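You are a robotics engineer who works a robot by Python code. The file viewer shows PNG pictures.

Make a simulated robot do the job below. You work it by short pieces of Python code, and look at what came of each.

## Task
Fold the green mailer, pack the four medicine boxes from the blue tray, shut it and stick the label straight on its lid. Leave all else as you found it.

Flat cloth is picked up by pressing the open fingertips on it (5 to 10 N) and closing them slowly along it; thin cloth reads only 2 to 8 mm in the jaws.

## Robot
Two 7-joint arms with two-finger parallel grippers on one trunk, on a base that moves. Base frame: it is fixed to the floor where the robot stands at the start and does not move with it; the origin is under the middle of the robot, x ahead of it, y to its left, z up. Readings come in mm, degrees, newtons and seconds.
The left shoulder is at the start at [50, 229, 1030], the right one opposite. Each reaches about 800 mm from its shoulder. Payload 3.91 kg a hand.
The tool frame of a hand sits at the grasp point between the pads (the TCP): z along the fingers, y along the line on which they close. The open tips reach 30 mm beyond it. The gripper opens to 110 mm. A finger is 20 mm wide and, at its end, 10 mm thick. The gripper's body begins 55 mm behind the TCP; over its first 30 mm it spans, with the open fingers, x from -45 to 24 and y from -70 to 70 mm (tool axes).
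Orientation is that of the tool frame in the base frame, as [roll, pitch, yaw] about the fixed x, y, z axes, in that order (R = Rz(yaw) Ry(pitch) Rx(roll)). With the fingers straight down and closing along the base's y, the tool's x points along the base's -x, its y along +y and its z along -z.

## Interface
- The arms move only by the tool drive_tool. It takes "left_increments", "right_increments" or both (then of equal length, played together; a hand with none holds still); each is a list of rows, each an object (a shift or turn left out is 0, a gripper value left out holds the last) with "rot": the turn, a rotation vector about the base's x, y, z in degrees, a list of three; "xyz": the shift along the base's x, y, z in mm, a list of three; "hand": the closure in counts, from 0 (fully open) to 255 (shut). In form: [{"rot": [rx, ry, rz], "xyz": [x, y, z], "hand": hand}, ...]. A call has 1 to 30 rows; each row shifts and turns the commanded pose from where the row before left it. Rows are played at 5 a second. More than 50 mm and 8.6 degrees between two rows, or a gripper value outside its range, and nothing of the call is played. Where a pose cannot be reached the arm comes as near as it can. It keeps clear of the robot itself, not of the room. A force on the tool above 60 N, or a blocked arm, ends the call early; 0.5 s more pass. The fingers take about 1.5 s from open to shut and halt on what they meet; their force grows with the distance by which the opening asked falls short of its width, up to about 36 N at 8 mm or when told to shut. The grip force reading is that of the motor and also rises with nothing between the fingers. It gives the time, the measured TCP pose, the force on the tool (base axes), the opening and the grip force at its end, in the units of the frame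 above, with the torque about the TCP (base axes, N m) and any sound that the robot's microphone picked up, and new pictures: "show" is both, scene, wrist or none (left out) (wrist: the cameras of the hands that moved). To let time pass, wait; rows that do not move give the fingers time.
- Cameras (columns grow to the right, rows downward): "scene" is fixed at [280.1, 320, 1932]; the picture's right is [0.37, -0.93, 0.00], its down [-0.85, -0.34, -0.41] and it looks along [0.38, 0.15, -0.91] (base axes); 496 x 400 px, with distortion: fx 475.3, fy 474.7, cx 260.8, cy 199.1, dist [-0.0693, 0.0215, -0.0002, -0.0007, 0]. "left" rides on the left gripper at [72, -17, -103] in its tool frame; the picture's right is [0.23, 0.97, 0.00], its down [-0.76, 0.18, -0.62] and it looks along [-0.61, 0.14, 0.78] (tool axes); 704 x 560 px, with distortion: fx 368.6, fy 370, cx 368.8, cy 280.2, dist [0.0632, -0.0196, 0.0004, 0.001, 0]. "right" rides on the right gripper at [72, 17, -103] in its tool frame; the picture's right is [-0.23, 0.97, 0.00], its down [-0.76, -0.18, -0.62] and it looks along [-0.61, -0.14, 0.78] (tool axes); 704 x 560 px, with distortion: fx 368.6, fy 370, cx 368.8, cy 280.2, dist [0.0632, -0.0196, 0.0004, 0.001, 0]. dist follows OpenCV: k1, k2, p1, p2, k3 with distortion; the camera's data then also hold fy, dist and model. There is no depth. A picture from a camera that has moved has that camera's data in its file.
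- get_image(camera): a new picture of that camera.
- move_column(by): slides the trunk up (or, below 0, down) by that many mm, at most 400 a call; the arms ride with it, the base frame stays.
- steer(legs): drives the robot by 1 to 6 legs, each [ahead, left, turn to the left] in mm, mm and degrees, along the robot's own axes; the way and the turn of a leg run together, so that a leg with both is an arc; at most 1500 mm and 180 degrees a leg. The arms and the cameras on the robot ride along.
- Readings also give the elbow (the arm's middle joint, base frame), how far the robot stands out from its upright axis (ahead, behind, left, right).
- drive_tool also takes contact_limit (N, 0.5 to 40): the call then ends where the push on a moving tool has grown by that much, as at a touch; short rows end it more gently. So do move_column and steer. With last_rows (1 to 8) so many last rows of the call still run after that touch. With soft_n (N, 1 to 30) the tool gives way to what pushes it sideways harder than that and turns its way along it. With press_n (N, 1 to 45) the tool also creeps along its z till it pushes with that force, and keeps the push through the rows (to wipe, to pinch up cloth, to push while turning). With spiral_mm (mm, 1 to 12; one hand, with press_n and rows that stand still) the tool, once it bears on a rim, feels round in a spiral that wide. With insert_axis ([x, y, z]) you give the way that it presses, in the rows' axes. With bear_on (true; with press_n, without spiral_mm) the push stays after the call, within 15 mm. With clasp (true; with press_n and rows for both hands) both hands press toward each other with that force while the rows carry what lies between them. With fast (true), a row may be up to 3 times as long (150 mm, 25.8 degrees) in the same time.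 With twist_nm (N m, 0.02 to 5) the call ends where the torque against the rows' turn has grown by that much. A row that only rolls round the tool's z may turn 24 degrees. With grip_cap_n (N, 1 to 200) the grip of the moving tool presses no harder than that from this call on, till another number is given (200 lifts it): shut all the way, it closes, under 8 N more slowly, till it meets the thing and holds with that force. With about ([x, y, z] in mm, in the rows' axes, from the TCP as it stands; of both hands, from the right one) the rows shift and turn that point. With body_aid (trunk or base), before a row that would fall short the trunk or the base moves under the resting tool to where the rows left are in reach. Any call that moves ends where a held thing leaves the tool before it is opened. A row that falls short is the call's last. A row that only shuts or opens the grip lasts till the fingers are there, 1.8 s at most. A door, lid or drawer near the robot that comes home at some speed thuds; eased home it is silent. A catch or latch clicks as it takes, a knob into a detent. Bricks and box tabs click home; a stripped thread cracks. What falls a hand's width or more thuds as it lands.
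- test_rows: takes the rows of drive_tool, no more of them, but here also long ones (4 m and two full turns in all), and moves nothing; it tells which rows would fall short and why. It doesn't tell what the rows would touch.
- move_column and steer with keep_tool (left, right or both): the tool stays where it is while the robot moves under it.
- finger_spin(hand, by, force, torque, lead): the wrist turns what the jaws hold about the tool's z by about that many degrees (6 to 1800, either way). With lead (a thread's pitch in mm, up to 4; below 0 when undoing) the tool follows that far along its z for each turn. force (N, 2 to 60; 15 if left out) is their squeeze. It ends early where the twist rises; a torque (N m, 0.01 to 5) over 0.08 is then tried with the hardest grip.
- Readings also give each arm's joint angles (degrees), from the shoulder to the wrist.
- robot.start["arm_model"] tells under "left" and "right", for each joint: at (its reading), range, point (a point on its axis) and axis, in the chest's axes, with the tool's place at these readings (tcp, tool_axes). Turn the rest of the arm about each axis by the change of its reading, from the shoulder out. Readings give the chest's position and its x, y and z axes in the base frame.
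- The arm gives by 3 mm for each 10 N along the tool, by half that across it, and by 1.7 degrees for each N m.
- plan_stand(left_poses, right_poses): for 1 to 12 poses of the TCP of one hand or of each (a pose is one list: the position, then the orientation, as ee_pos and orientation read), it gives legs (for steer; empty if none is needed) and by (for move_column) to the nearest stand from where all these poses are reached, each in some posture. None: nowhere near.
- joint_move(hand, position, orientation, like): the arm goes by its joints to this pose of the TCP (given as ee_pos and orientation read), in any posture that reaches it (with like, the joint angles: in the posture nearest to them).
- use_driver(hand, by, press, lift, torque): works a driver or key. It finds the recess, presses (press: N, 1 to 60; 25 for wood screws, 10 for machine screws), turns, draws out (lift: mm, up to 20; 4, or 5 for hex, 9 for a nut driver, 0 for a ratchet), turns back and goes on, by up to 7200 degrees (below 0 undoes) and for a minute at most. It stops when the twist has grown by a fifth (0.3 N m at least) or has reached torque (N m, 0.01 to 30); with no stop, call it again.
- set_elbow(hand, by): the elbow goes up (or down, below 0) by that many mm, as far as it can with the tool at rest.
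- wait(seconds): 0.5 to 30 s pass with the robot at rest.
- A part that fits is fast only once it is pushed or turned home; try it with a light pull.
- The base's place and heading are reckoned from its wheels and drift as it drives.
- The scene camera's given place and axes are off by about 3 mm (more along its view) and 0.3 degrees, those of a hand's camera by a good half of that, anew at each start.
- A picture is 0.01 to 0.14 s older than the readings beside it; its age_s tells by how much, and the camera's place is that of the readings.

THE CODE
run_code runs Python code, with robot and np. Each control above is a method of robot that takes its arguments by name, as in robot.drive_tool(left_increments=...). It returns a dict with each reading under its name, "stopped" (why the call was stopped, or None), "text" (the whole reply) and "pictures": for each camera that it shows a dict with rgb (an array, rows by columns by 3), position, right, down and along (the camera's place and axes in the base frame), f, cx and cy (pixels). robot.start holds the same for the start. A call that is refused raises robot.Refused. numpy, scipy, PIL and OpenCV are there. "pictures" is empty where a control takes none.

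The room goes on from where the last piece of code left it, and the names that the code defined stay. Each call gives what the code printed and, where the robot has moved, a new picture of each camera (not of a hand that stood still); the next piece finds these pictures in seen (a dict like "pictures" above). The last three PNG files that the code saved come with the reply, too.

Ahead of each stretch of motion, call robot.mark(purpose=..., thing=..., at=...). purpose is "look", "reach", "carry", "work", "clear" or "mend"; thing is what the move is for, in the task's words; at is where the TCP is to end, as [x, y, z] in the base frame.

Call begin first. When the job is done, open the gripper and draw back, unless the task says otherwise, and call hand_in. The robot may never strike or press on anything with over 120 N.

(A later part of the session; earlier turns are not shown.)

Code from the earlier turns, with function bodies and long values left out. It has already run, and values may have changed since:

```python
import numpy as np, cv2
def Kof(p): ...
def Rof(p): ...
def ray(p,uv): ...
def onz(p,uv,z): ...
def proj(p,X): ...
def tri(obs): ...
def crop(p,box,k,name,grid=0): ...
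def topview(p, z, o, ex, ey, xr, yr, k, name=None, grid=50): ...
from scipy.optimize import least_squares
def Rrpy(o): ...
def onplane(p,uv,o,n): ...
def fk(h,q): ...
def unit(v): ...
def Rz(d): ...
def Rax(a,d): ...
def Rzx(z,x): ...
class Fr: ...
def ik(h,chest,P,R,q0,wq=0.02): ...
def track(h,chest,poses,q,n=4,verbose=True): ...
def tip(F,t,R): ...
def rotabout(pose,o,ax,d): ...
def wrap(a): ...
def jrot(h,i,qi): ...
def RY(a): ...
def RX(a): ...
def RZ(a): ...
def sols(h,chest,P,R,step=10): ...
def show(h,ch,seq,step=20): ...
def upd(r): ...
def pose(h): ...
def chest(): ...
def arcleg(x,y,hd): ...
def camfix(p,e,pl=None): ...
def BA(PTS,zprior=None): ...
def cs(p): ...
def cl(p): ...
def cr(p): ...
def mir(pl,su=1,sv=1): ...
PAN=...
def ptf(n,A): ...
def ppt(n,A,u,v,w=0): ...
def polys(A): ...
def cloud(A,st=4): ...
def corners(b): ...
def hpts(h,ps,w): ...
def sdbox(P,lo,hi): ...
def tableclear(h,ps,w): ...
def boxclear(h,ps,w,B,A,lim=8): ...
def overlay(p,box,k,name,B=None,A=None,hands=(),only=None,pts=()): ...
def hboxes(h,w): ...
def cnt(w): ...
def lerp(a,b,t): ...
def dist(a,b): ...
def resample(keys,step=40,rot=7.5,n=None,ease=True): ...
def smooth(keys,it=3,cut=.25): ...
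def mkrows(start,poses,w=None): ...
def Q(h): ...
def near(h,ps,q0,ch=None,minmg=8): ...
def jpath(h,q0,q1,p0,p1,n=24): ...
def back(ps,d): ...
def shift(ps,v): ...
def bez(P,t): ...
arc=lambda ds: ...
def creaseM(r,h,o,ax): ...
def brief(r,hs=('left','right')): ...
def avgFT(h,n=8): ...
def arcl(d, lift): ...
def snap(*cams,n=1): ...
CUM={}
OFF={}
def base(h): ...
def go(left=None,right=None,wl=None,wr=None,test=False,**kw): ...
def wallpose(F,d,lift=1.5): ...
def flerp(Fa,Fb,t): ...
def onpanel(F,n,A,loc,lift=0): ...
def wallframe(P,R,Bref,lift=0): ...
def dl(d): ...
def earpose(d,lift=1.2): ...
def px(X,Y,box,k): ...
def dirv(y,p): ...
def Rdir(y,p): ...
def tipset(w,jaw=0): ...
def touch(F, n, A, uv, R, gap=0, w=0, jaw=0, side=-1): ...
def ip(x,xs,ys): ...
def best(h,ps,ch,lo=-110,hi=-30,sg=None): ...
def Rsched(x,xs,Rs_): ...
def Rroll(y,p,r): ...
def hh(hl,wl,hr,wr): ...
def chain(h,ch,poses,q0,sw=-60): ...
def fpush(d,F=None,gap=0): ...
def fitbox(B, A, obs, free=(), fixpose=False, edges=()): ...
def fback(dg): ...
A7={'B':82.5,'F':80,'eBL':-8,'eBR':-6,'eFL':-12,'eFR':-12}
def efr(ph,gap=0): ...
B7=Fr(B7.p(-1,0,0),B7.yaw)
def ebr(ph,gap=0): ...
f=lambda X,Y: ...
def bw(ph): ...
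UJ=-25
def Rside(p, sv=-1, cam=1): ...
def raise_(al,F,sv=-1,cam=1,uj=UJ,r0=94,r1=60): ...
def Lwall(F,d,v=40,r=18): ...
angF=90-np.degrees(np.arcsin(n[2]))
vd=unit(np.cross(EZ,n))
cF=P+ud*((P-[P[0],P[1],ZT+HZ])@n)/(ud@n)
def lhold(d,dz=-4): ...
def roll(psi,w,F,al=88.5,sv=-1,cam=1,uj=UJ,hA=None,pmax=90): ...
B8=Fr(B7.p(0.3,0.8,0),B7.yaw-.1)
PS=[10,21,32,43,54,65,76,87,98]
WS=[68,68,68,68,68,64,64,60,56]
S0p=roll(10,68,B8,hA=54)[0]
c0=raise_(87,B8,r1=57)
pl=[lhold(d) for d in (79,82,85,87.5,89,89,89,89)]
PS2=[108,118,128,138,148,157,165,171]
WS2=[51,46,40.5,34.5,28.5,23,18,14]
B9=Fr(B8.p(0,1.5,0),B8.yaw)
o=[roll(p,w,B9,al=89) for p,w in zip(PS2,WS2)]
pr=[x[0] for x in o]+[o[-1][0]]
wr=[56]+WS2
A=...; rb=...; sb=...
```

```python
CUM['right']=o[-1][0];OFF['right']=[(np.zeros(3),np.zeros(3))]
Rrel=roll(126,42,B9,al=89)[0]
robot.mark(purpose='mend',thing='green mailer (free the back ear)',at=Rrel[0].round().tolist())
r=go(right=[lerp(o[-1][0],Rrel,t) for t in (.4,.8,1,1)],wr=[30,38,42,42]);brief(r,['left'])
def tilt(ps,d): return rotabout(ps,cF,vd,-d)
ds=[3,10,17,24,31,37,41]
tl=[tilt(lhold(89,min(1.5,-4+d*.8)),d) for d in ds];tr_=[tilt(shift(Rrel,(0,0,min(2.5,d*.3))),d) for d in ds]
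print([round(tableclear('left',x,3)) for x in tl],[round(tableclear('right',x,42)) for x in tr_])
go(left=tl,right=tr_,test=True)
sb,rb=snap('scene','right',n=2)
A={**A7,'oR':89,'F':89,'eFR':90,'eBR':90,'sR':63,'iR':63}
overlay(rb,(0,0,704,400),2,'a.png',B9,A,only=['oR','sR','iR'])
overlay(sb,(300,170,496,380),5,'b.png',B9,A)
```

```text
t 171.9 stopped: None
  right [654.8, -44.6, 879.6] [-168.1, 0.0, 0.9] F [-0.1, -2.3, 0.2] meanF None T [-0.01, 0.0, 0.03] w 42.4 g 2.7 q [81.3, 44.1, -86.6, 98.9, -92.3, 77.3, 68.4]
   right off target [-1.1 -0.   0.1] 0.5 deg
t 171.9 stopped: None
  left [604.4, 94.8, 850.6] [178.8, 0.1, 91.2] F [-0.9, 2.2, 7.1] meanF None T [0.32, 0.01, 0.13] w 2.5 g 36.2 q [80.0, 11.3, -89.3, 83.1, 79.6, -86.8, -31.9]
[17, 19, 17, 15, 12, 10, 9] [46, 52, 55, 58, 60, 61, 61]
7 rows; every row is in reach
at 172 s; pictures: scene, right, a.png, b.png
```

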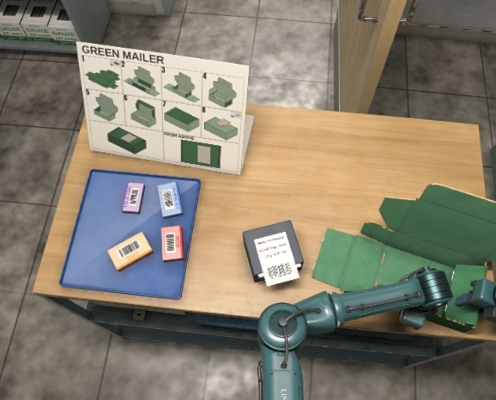

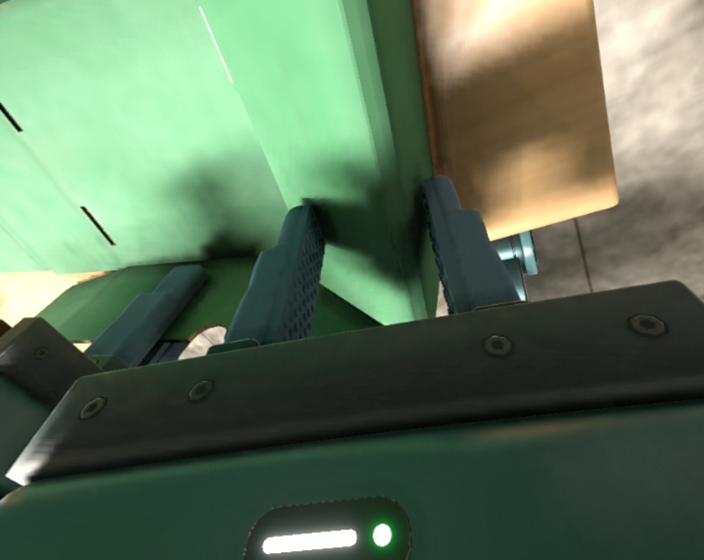

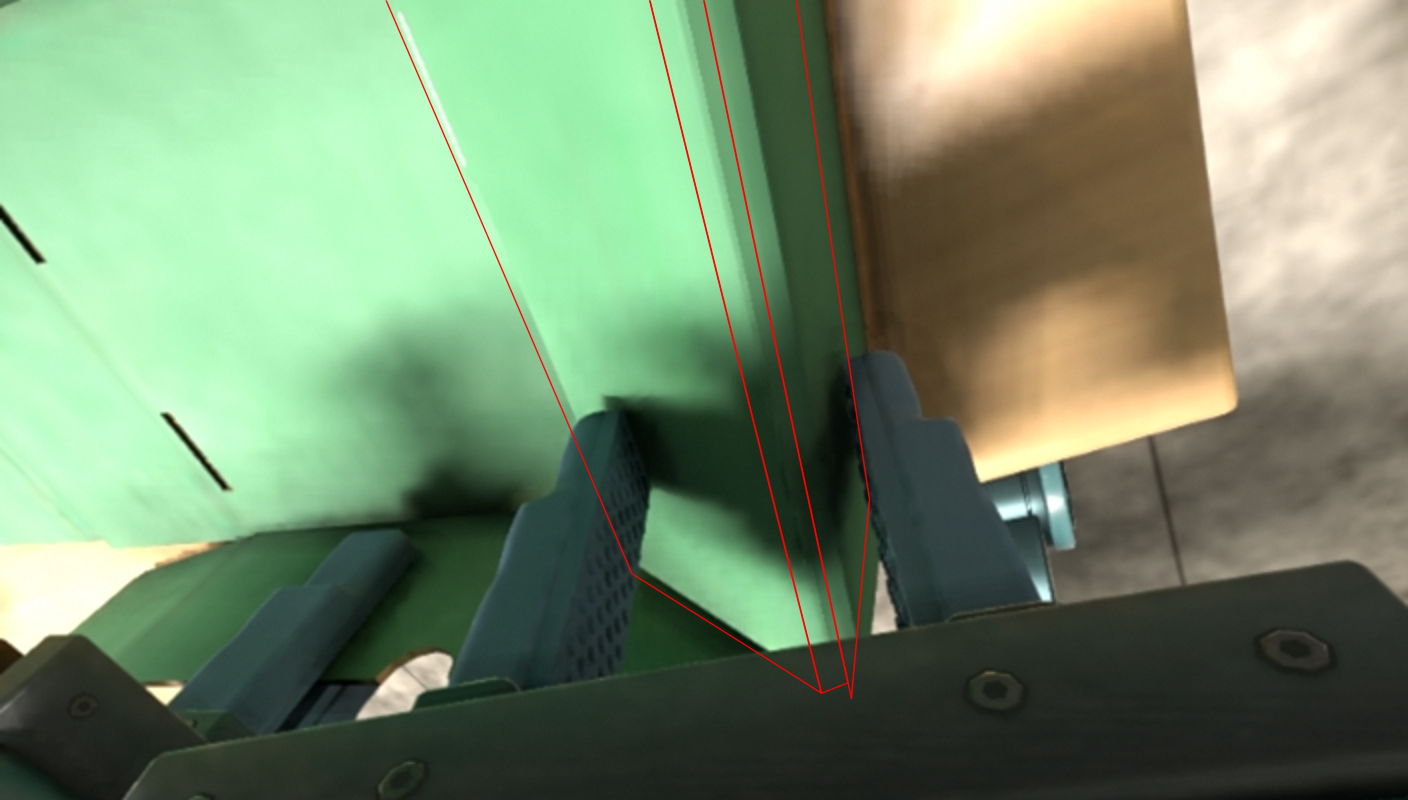

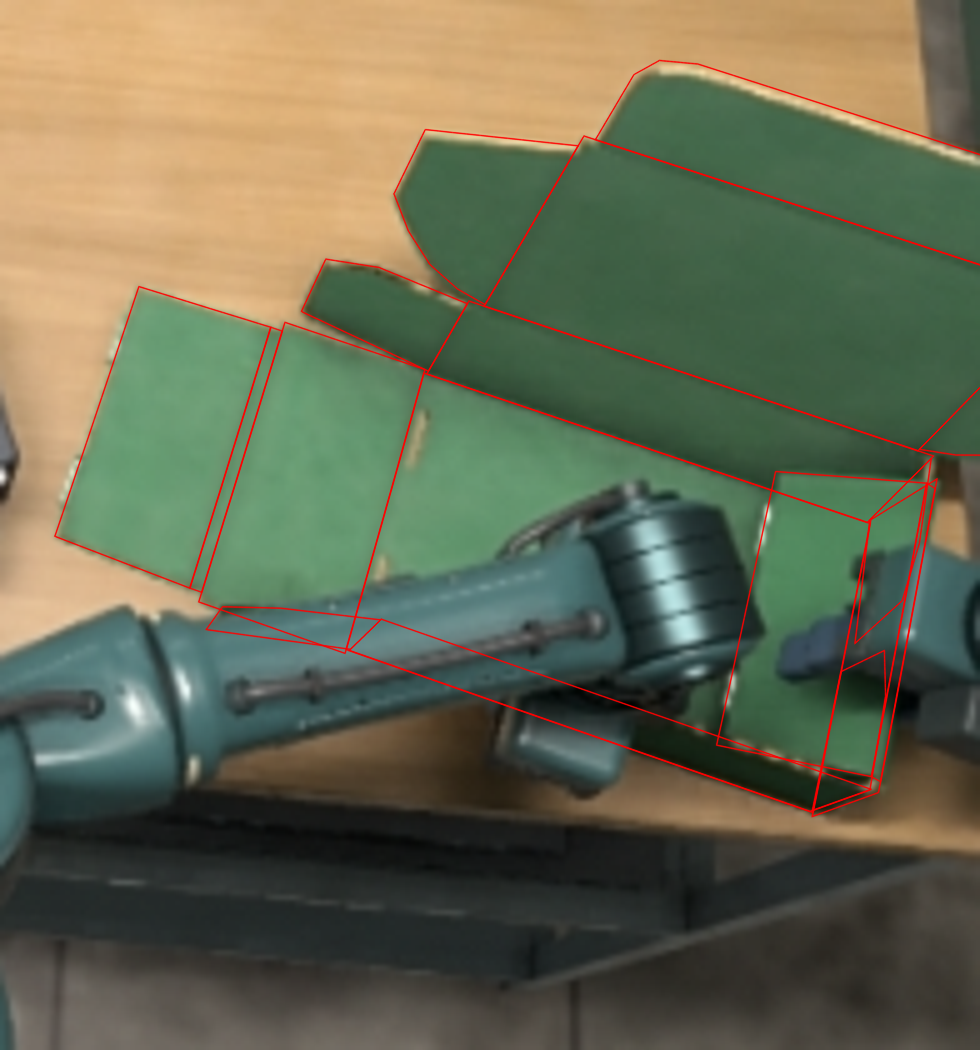

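```python
import inspect
print(pose('left'));print(pose('right'))
print(CUM.keys(), {k:len(v) for k,v in OFF.items()})
print(A7)
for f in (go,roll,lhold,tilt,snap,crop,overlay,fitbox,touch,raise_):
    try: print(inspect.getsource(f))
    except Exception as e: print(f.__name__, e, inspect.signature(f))
S=snap('scene','right','left',n=1)
print(type(S))
```

```text
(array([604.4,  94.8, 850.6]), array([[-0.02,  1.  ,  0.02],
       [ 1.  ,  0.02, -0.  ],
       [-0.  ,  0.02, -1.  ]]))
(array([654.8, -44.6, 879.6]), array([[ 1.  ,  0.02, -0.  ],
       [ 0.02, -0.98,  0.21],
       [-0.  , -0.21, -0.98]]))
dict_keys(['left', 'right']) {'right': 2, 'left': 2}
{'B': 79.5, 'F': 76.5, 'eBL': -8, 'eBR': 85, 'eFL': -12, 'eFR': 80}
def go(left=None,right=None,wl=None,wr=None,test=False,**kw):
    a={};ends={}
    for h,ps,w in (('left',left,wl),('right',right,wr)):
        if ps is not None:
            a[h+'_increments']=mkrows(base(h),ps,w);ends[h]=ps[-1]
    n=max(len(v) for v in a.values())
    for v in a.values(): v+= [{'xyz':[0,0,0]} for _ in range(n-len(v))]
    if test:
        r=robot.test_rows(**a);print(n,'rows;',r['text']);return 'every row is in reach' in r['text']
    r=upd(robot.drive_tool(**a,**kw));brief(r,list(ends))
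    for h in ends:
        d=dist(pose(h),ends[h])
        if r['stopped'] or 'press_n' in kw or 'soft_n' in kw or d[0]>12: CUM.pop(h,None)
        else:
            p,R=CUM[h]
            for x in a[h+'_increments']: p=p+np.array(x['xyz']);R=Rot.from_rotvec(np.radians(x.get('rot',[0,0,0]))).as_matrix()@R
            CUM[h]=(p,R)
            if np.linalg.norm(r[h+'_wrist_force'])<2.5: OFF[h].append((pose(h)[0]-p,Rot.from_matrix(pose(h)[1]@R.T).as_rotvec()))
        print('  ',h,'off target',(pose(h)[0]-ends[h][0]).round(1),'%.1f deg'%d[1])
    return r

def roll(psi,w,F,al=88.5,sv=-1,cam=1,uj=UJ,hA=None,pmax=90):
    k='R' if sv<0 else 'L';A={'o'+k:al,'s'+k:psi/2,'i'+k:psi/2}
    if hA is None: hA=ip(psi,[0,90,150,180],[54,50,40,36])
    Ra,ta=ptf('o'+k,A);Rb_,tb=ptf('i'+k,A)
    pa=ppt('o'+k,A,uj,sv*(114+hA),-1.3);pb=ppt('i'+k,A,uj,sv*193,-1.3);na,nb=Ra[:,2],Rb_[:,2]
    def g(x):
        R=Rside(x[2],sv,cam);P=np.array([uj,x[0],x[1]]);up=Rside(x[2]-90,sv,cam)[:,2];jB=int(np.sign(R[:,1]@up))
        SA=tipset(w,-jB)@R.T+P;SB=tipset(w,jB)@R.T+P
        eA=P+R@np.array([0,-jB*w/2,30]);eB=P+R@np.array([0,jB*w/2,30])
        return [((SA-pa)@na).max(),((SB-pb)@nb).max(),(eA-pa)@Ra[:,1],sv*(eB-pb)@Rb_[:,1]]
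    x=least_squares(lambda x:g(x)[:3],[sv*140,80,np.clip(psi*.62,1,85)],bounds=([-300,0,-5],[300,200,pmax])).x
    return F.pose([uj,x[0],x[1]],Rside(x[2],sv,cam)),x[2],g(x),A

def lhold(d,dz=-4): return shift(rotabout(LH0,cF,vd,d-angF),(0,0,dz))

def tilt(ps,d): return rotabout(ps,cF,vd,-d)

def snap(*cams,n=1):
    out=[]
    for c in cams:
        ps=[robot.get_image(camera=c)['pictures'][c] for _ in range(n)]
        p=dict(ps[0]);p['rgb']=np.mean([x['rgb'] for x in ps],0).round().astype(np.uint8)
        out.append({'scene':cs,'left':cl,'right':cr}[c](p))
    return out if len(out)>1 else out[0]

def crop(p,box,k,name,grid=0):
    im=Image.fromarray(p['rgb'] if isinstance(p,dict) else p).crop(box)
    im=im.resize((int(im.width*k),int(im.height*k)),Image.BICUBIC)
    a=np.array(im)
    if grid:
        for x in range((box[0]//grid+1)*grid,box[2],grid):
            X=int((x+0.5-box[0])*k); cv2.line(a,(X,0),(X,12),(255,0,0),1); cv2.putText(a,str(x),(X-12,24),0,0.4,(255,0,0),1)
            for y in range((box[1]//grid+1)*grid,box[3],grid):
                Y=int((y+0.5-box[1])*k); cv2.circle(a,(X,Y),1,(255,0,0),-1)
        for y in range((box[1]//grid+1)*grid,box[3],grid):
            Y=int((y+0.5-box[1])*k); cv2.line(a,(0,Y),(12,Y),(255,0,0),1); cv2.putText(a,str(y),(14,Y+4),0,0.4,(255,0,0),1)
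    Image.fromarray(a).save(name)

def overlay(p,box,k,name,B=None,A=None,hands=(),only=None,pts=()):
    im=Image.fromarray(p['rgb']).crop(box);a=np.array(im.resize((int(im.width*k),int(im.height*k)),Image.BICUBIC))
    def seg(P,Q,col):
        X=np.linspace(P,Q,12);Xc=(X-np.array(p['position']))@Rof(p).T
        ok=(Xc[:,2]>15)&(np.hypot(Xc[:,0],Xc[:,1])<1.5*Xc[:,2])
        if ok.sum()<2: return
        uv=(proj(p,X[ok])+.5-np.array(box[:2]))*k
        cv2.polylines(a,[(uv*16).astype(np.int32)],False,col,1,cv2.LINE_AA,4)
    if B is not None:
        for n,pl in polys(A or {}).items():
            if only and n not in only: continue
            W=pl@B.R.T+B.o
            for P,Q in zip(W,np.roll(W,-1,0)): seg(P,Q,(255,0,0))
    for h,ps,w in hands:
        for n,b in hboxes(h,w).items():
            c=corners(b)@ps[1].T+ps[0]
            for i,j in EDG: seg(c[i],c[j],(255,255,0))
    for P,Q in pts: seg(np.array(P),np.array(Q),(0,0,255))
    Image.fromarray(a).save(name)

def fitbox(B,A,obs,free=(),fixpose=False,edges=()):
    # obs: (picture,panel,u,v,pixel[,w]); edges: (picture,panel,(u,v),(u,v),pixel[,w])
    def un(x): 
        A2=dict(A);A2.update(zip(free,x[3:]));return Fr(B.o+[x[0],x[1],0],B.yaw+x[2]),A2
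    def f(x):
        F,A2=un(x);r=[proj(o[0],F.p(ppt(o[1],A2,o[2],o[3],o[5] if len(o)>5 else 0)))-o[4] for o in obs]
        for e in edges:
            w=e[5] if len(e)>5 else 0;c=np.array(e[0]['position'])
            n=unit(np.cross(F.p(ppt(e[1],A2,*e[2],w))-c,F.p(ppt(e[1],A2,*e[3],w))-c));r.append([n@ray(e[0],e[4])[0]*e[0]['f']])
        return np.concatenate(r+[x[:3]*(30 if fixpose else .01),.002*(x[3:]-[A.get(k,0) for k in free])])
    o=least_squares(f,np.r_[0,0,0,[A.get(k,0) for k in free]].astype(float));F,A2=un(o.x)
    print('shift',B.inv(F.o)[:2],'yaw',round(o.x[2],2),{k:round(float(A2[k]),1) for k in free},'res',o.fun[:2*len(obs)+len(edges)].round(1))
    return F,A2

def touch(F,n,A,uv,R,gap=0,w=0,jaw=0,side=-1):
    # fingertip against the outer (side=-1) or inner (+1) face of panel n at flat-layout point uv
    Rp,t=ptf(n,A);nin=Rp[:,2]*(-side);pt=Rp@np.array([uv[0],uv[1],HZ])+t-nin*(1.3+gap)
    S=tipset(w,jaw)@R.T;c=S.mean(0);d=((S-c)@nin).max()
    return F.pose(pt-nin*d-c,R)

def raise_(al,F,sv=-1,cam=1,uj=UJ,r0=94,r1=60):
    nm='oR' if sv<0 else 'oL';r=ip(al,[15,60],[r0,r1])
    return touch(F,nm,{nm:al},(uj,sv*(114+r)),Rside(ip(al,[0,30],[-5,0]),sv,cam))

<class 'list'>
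at 172 s; pictures: none, as the robot has not moved
```

```python
crop(S[0],(200,120,470,400),3.2,'a.png')
crop(S[1],(0,0,704,560),1.3,'b.png')
crop(S[2],(0,0,704,560),1.3,'c.png')
print(len(tl),tl[0][0],tl[-1][0],tr_[0][0],tr_[-1][0],cF,vd,angF)
print(base('left')[0],base('right')[0])
```

```text
7 [600.44  93.54 848.63] [570.23  93.   838.98] [651.68 -44.67 882.85] [591.05 -45.76 894.83] [603.75  93.6  801.7 ] [-0.02  1.    0.  ] 76.5000209508178
[602.9   93.59 846.34] [655.33 -44.6  879.52]
at 172 s; pictures: a.png, b.png, c.png
```

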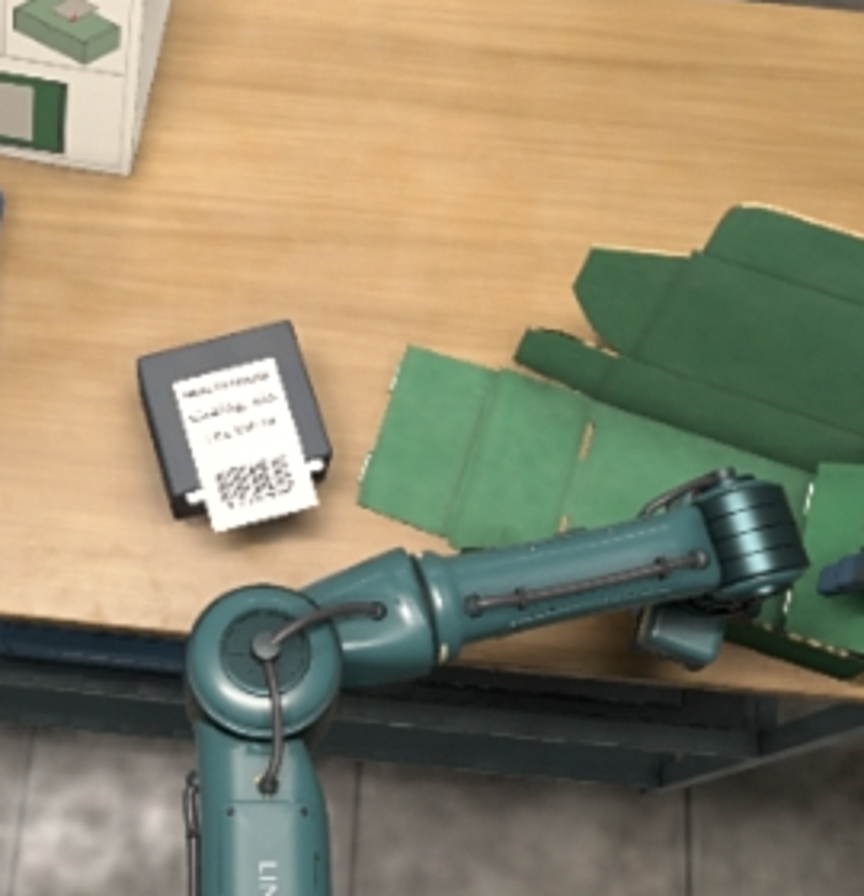

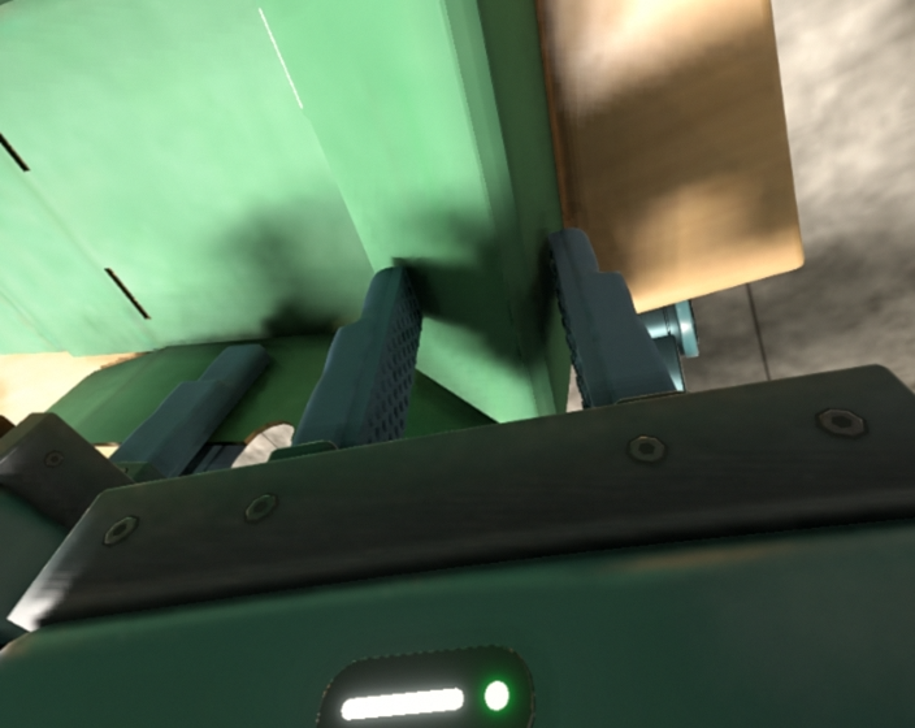

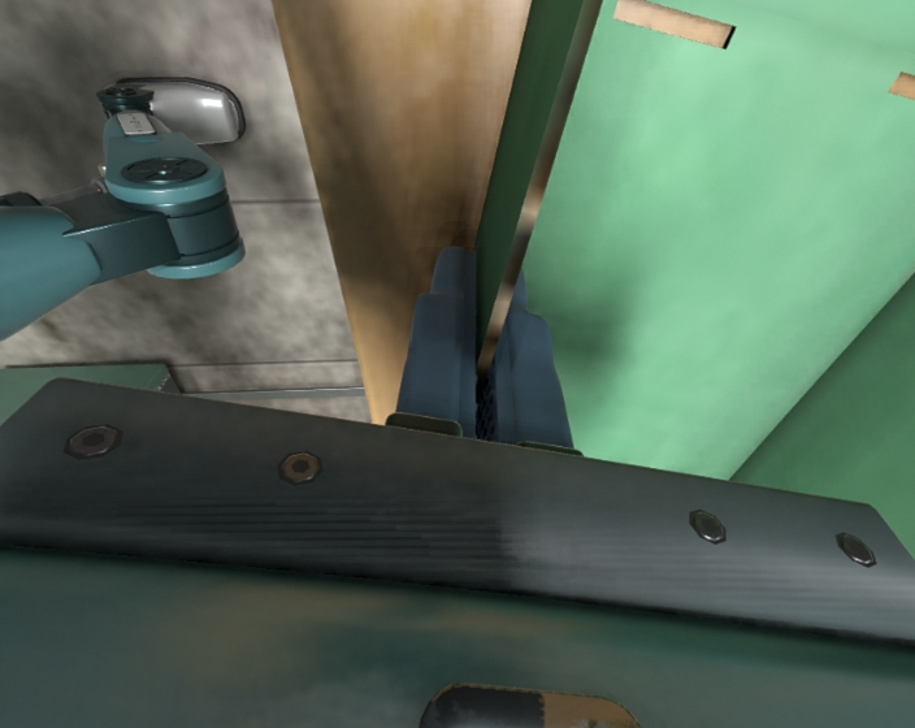

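```python
robot.mark(purpose='mend',thing='green mailer: right the back wall so its ear goes under the side wall',at=[float(x) for x in tr_[-1][0]])
r=go(left=tl,right=tr_)
S=snap('scene','right','left',n=2)
class Fg:
    def __init__(s,o,R): s.o=np.array(o);s.R=R
    def p(s,x): return s.R@np.array(x)+s.o
    def pose(s,P,R): return s.p(P),s.R@R
    def inv(s,x): return s.R.T@(np.array(x)-s.o)
o_,R_=tilt((B9.o,B9.R),41);BT=Fg(o_,R_)
At=dict(A7,F=89,B=85,oR=88,sR=63,iR=63)
overlay(S[0],(280,140,496,380),4,'a.png',BT,At)
overlay(S[1],(0,0,704,560),1.3,'b.png',BT,At)
```

```text
t 173.9 stopped: None
  left [570.2, 94.4, 839.2] [138.1, 0.2, 90.8] F [-1.5, 3.1, -0.9] meanF None T [0.05, 0.05, -0.02] w 2.5 g 35.8 q [76.5, 21.4, -102.7, 116.5, 28.1, -78.6, 2.2]
  right [594.1, -46.1, 895.9] [-168.0, -41.2, 1.2] F [0.3, -4.4, 1.1] meanF None T [-0.08, -0.04, -0.08] w 42.7 g 2.7 q [79.2, 49.1, -96.9, 136.1, -148.6, 82.0, 102.6]
   left off target [-0.   1.4  0.2] 0.2 deg
   right off target [ 3.1 -0.3  1.1] 0.3 deg
at 174 s; pictures: scene, right, left, a.png, b.png
```

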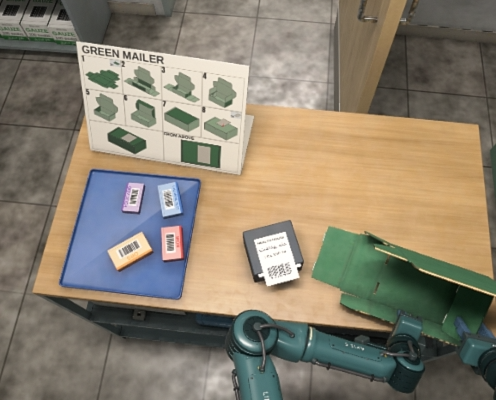

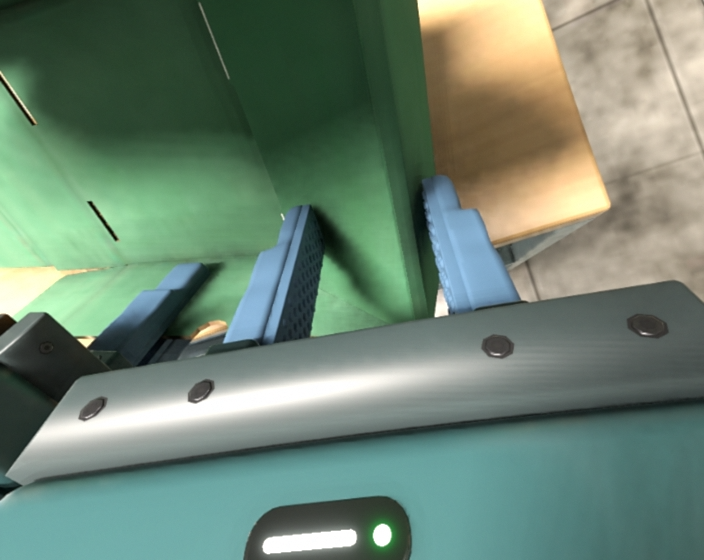

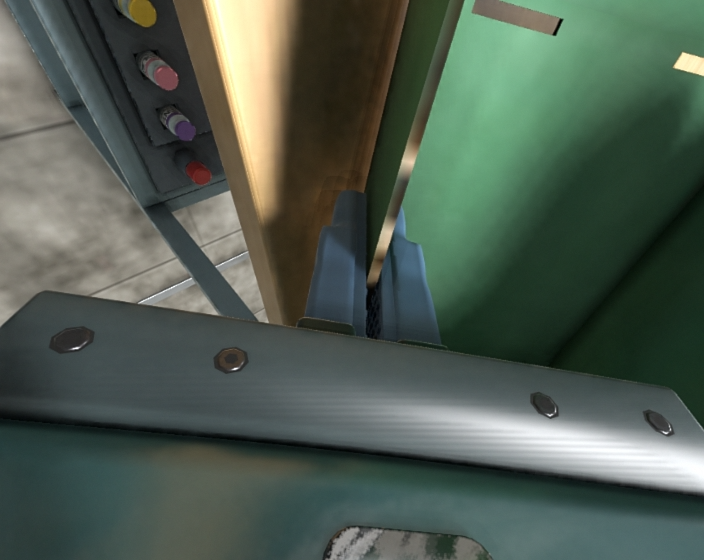

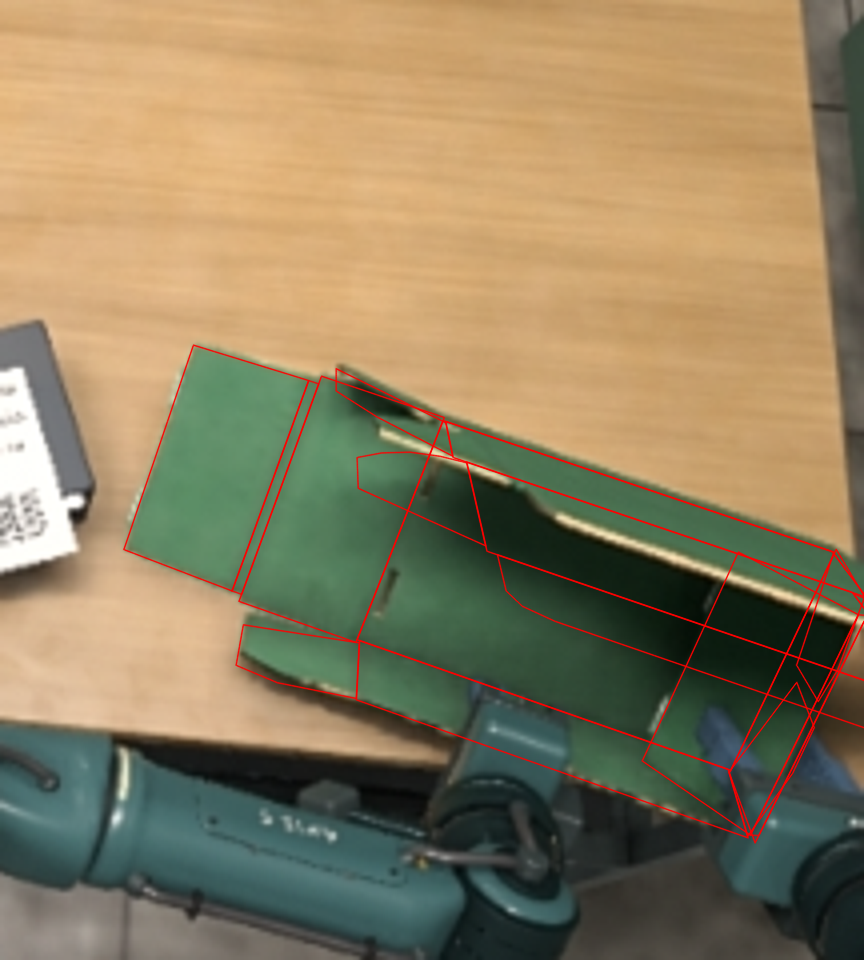

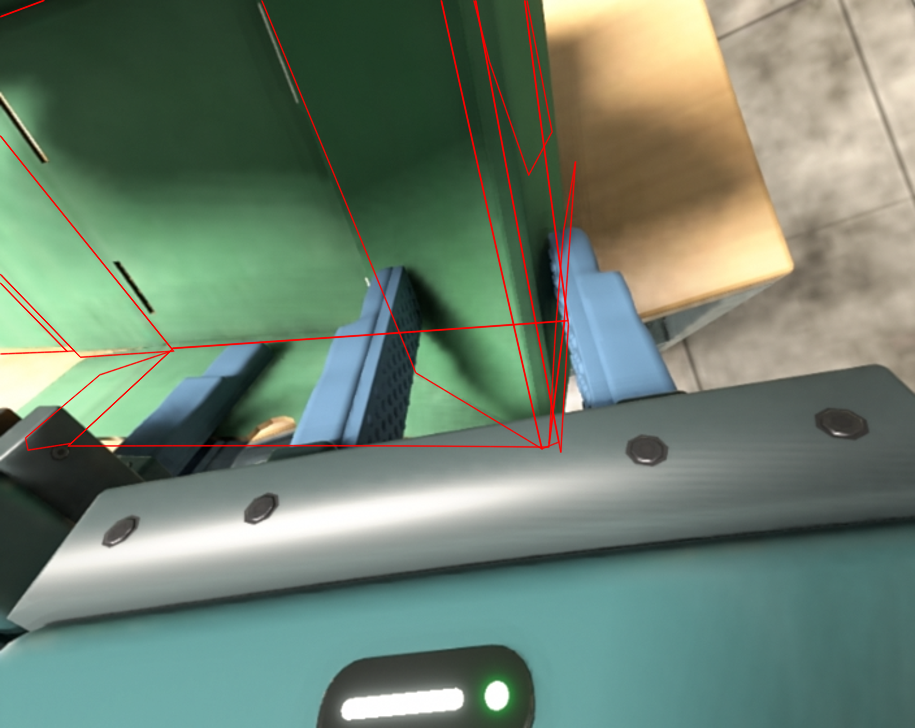

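```python
ST41=S
crop(S[0],(340,210,496,340),6.5,'a.png',grid=10)
overlay(S[0],(340,210,496,340),6.5,'b.png',BT,dict(At,B=80))
print(PAN['dL'],PAN['tuck'],PAN['eBL'])
```

```text
('lid', (0, 105), (1, 0), [(148, 105), (153, 120), (165, 137), (185, 153), (209, 166.5), (261, 166.5), (283, 105)]) ('lid', (290.5, 0), (0, -1), [(290.5, -100), (338, -100), (351, -94), (356, -80), (356, 80), (351, 94), (338, 100), (290.5, 100)]) ('B', (0, 112.5), (1, 0), [(77, 112.5), (77, 181.5), (128, 181.5), (140.5, 157), (144, 112.5)])
at 174 s; pictures: a.png, b.png
```

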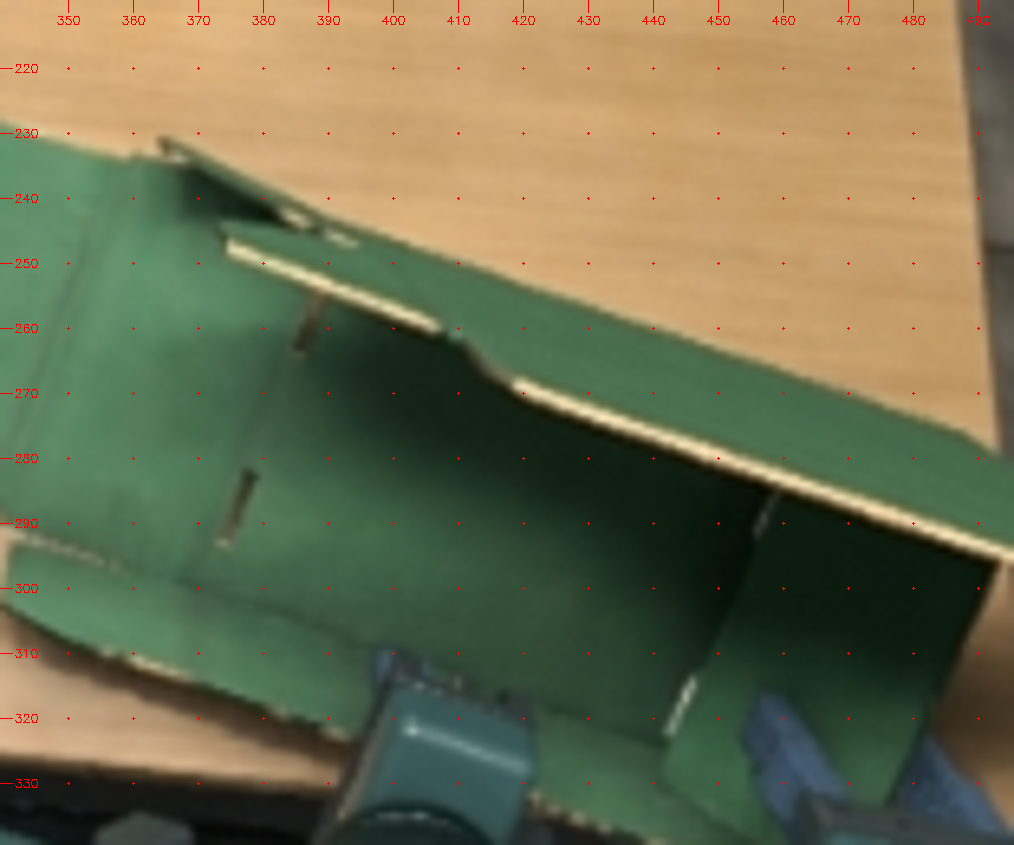

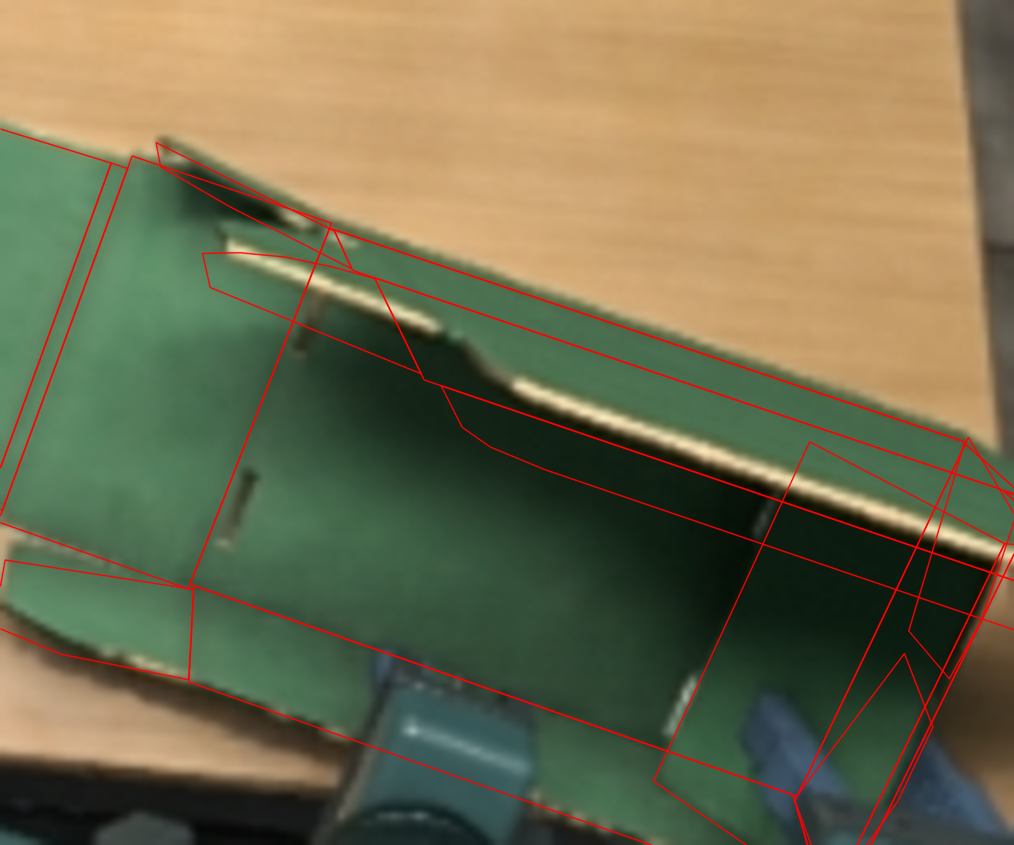

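```python
p=ST41[0]
def mk(x):
    F0=Fr(B9.o+[x[0],x[1],0],B9.yaw+x[2]);c=F0.p((-74,0,1.3));v=F0.R[:,1]
    o_,R_=rotabout((F0.o,F0.R),c,v,-x[3]);return Fg(o_,R_),dict(At,B=x[4],F=x[5])
obs=[('dL',261,166.5,(374.5,247.3)),('dL',283,105,(407,260)),('tuck',356,80,(419,269)),('base',55,109,(388.5,255)),('base',23,109,(385.5,263.5)),('base',-23,109,(378,282)),('base',-55,109,(374.3,293))]
eds=[('tuck',(356,80),(356,-80),(490,294.5),0),('base',(74,100),(74,-100),(400,246),-1.3),('base',(74,100),(74,-100),(487,276),-1.3),('base',(-74,100),(-74,-100),(380,303.5),1.3),('F',(-145.5,100),(-145.5,-100),(390,322),0)]
def f(x):
    F,A=mk(x);r=[proj(p,F.p(ppt(n,A,u,v,0)))-q for n,u,v,q in obs]
    for n,a,b,q,w in eds:
        c=np.array(p['position']);nn=unit(np.cross(F.p(ppt(n,A,*a,w))-c,F.p(ppt(n,A,*b,w))-c));r.append([nn@ray(p,q)[0]*p['f']])
    return np.concatenate(r+[x[:3]*.2])
o=least_squares(f,[0,0,0,41,80,89.]);print(o.x.round(1),o.fun.round(1))
F,A=mk(o.x)
overlay(p,(300,200,496,360),5,'a.png',F,A)
overlay(ST41[2],(0,0,704,560),1.3,'b.png',F,A)
overlay(ST41[1],(0,0,704,560),1.3,'c.png',F,A)
```

```text
[ -3.6  -7.   -0.6  10.9 107.3  61.5] [-1.1 -0.2 -3.5 -1.1  2.4  1.1  0.5 -3.7 -0.4  0.1  1.4 -0.4  1.   1.3  0.4 -1.  -1.1 -0.9 -0.  -0.7 -1.4 -0.1]
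at 174 s; pictures: a.png, b.png, c.png
```

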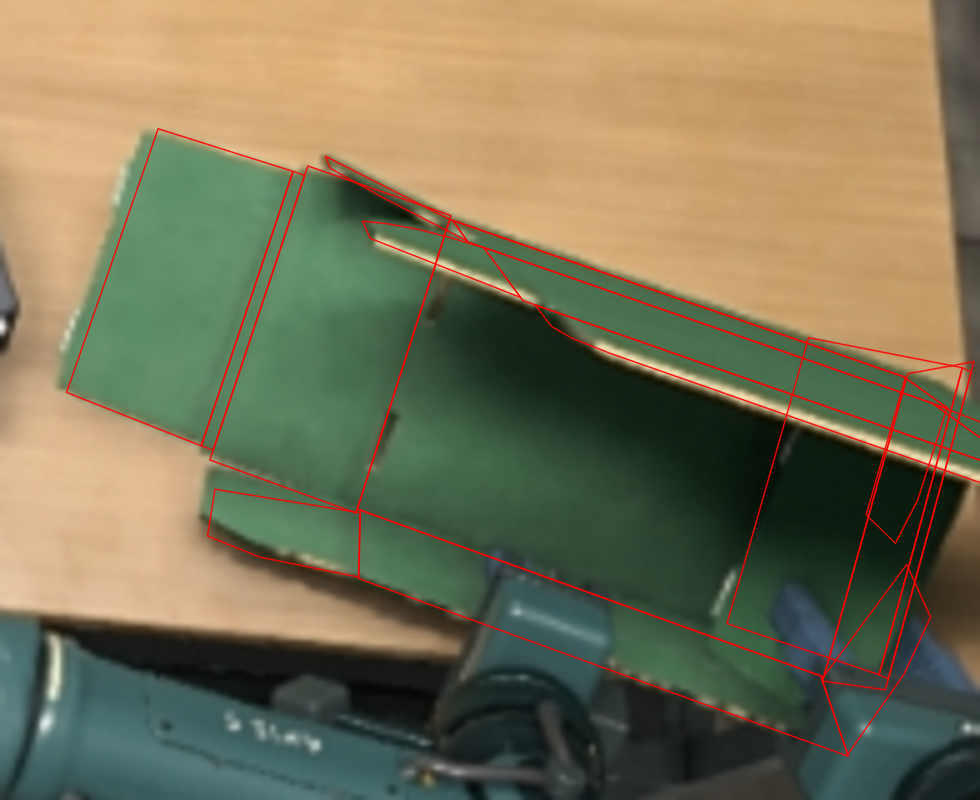

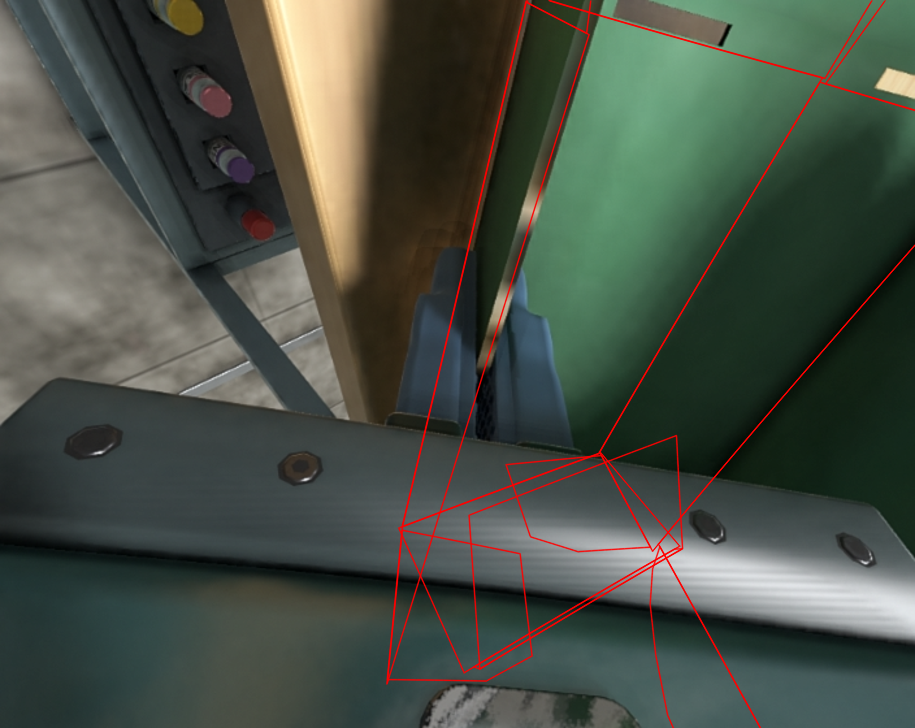

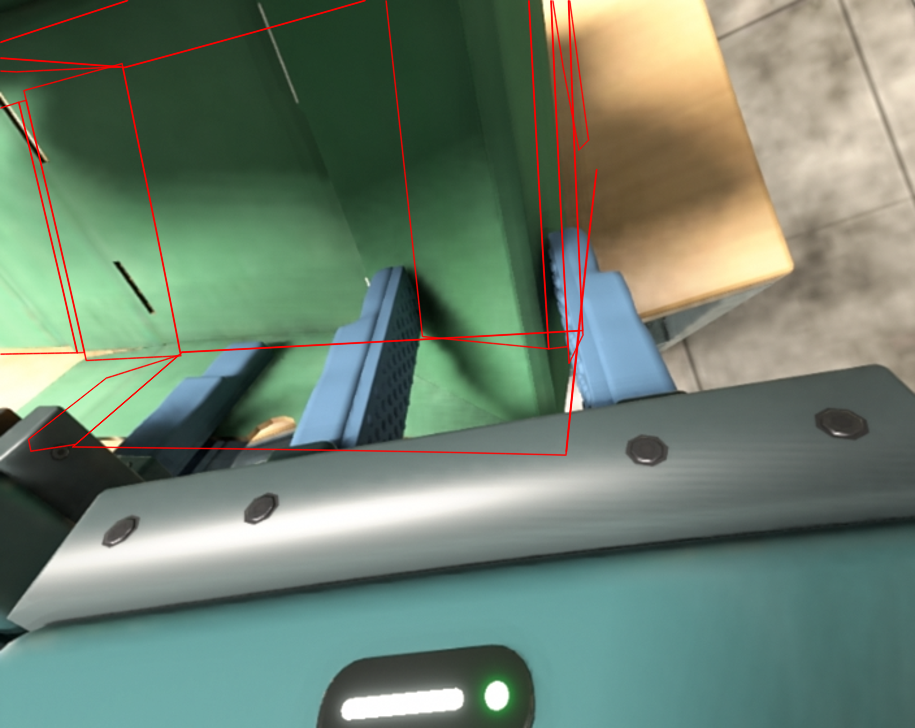

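```python
crop(ST41[1],(0,0,320,280),3.2,'a.png',grid=20)
crop(ST41[2],(440,0,704,300),3.2,'b.png',grid=20)
crop(ST41[0],(305,215,400,335),8,'c.png',grid=10)
```

```text
at 174 s; pictures: a.png, b.png, c.png
```

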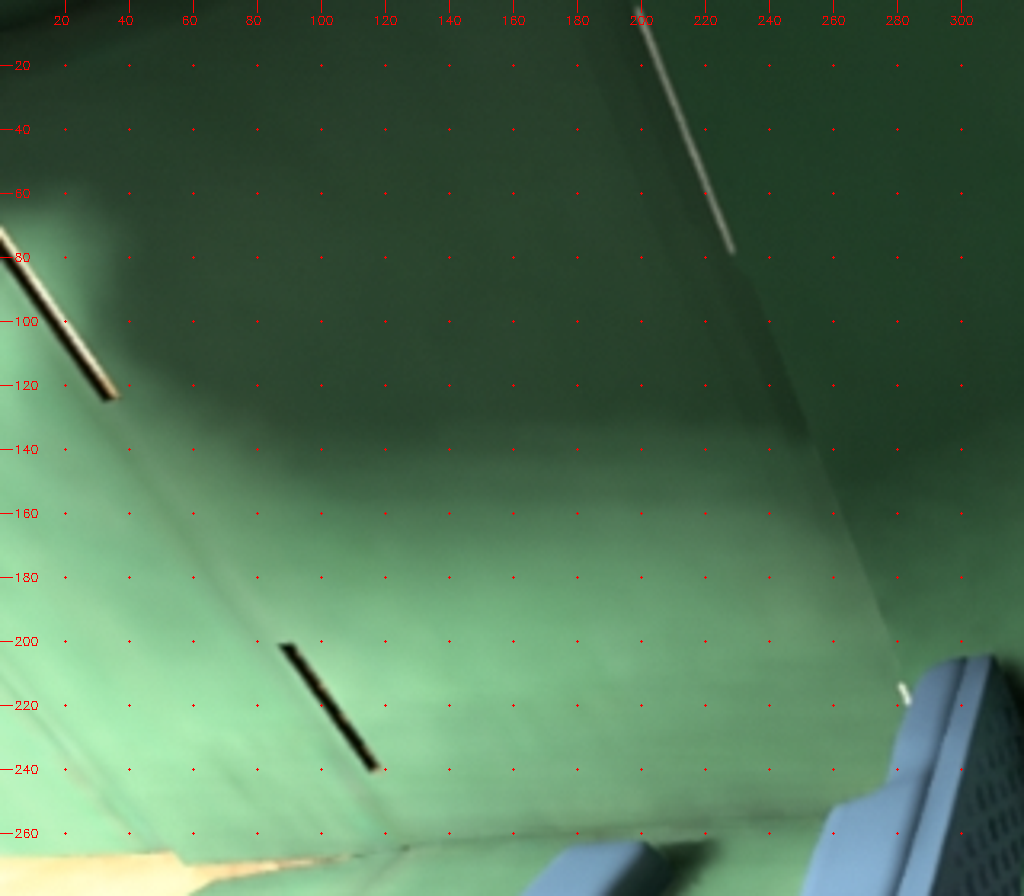

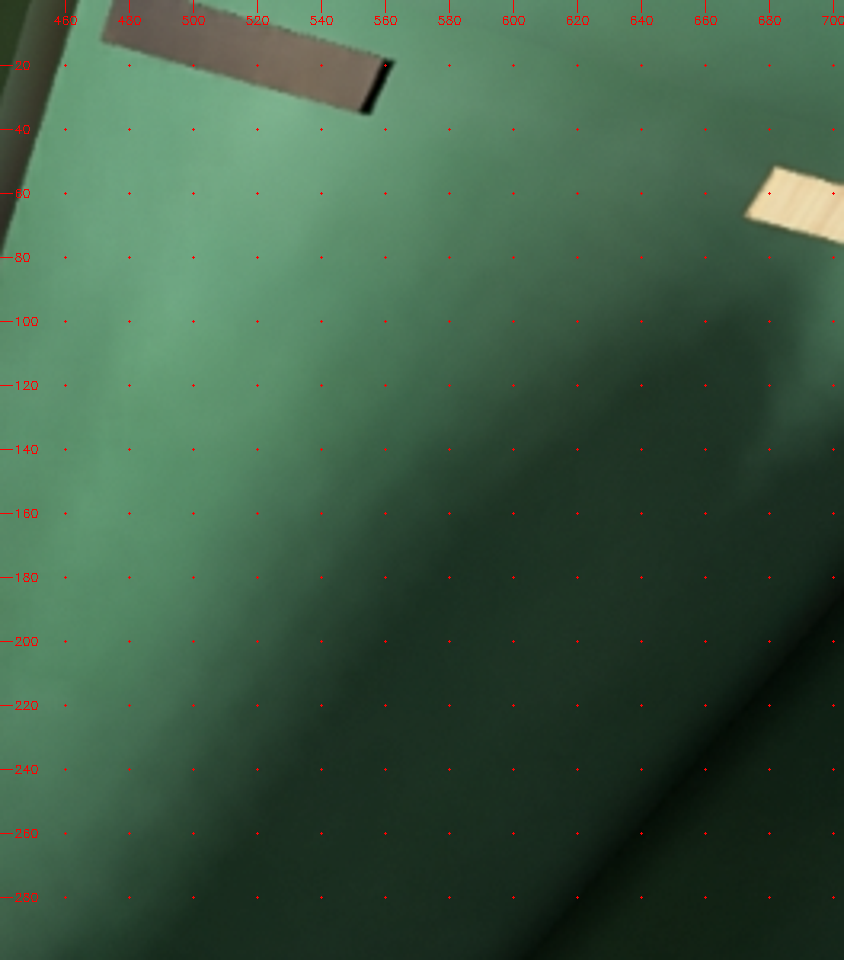

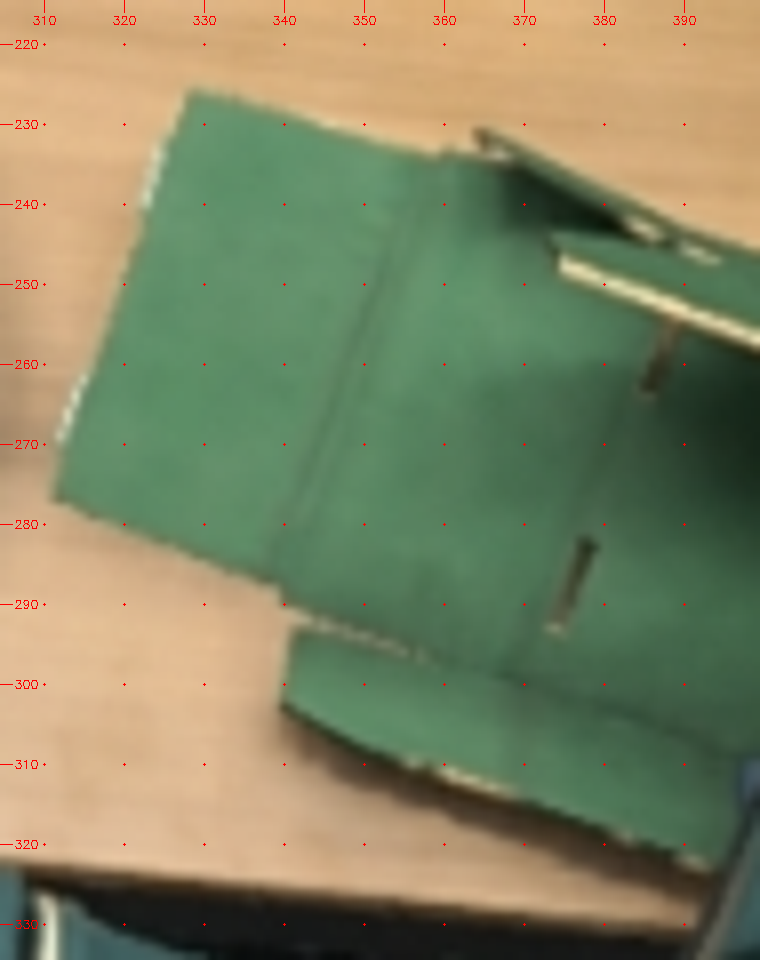

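```python
ps_,pr_,pl_=ST41
def T(*o):
    A_=np.zeros((3,3));b_=np.zeros(3)
    for p,q in o:
        d=unit(ray(p,q)[0]);M=np.eye(3)-np.outer(d,d);A_+=M;b_+=M@np.array(p['position'])
    X=np.linalg.solve(A_,b_);return X,[ (proj(p,X)-q).round(1) for p,q in o]
X1,e1=T((pr_,(34.5,124)),(pl_,(677,59.5)),(ps_,(385.5,264)))
X2,e2=T((pr_,(89.5,201)),(pl_,(559,27)),(ps_,(378,282)))
X3,e3=T((pr_,(116.5,240.5)),(pl_,(474,4)),(ps_,(374,293.5)))
for X,e in((X1,e1),(X2,e2),(X3,e3)): print(X.round(1),BT.inv(X).round(1),e)
d=X1-X3;print('tilt',np.degrees(np.arctan2(d[2],np.hypot(d[0],d[1]))))
```

```text
[680.7 166.6 863.1] [ 25.1 108.7  -3.7] [array([1.8, 3.8]), array([-2. ,  6.2]), array([-0.5, -0.9])]
[642.8 166.5 833.6] [-22.9 109.4  -1.1] [array([0.5, 2.7]), array([-2. ,  4.3]), array([-0.2, -0.9])]
[618.4 165.7 815.5] [-53.1 109.    1.2] [array([1.4, 3.1]), array([0.1, 5.4]), array([-0.4, -0.9])]
tilt 37.36235835058959
at 174 s; pictures: none, as the robot has not moved
```

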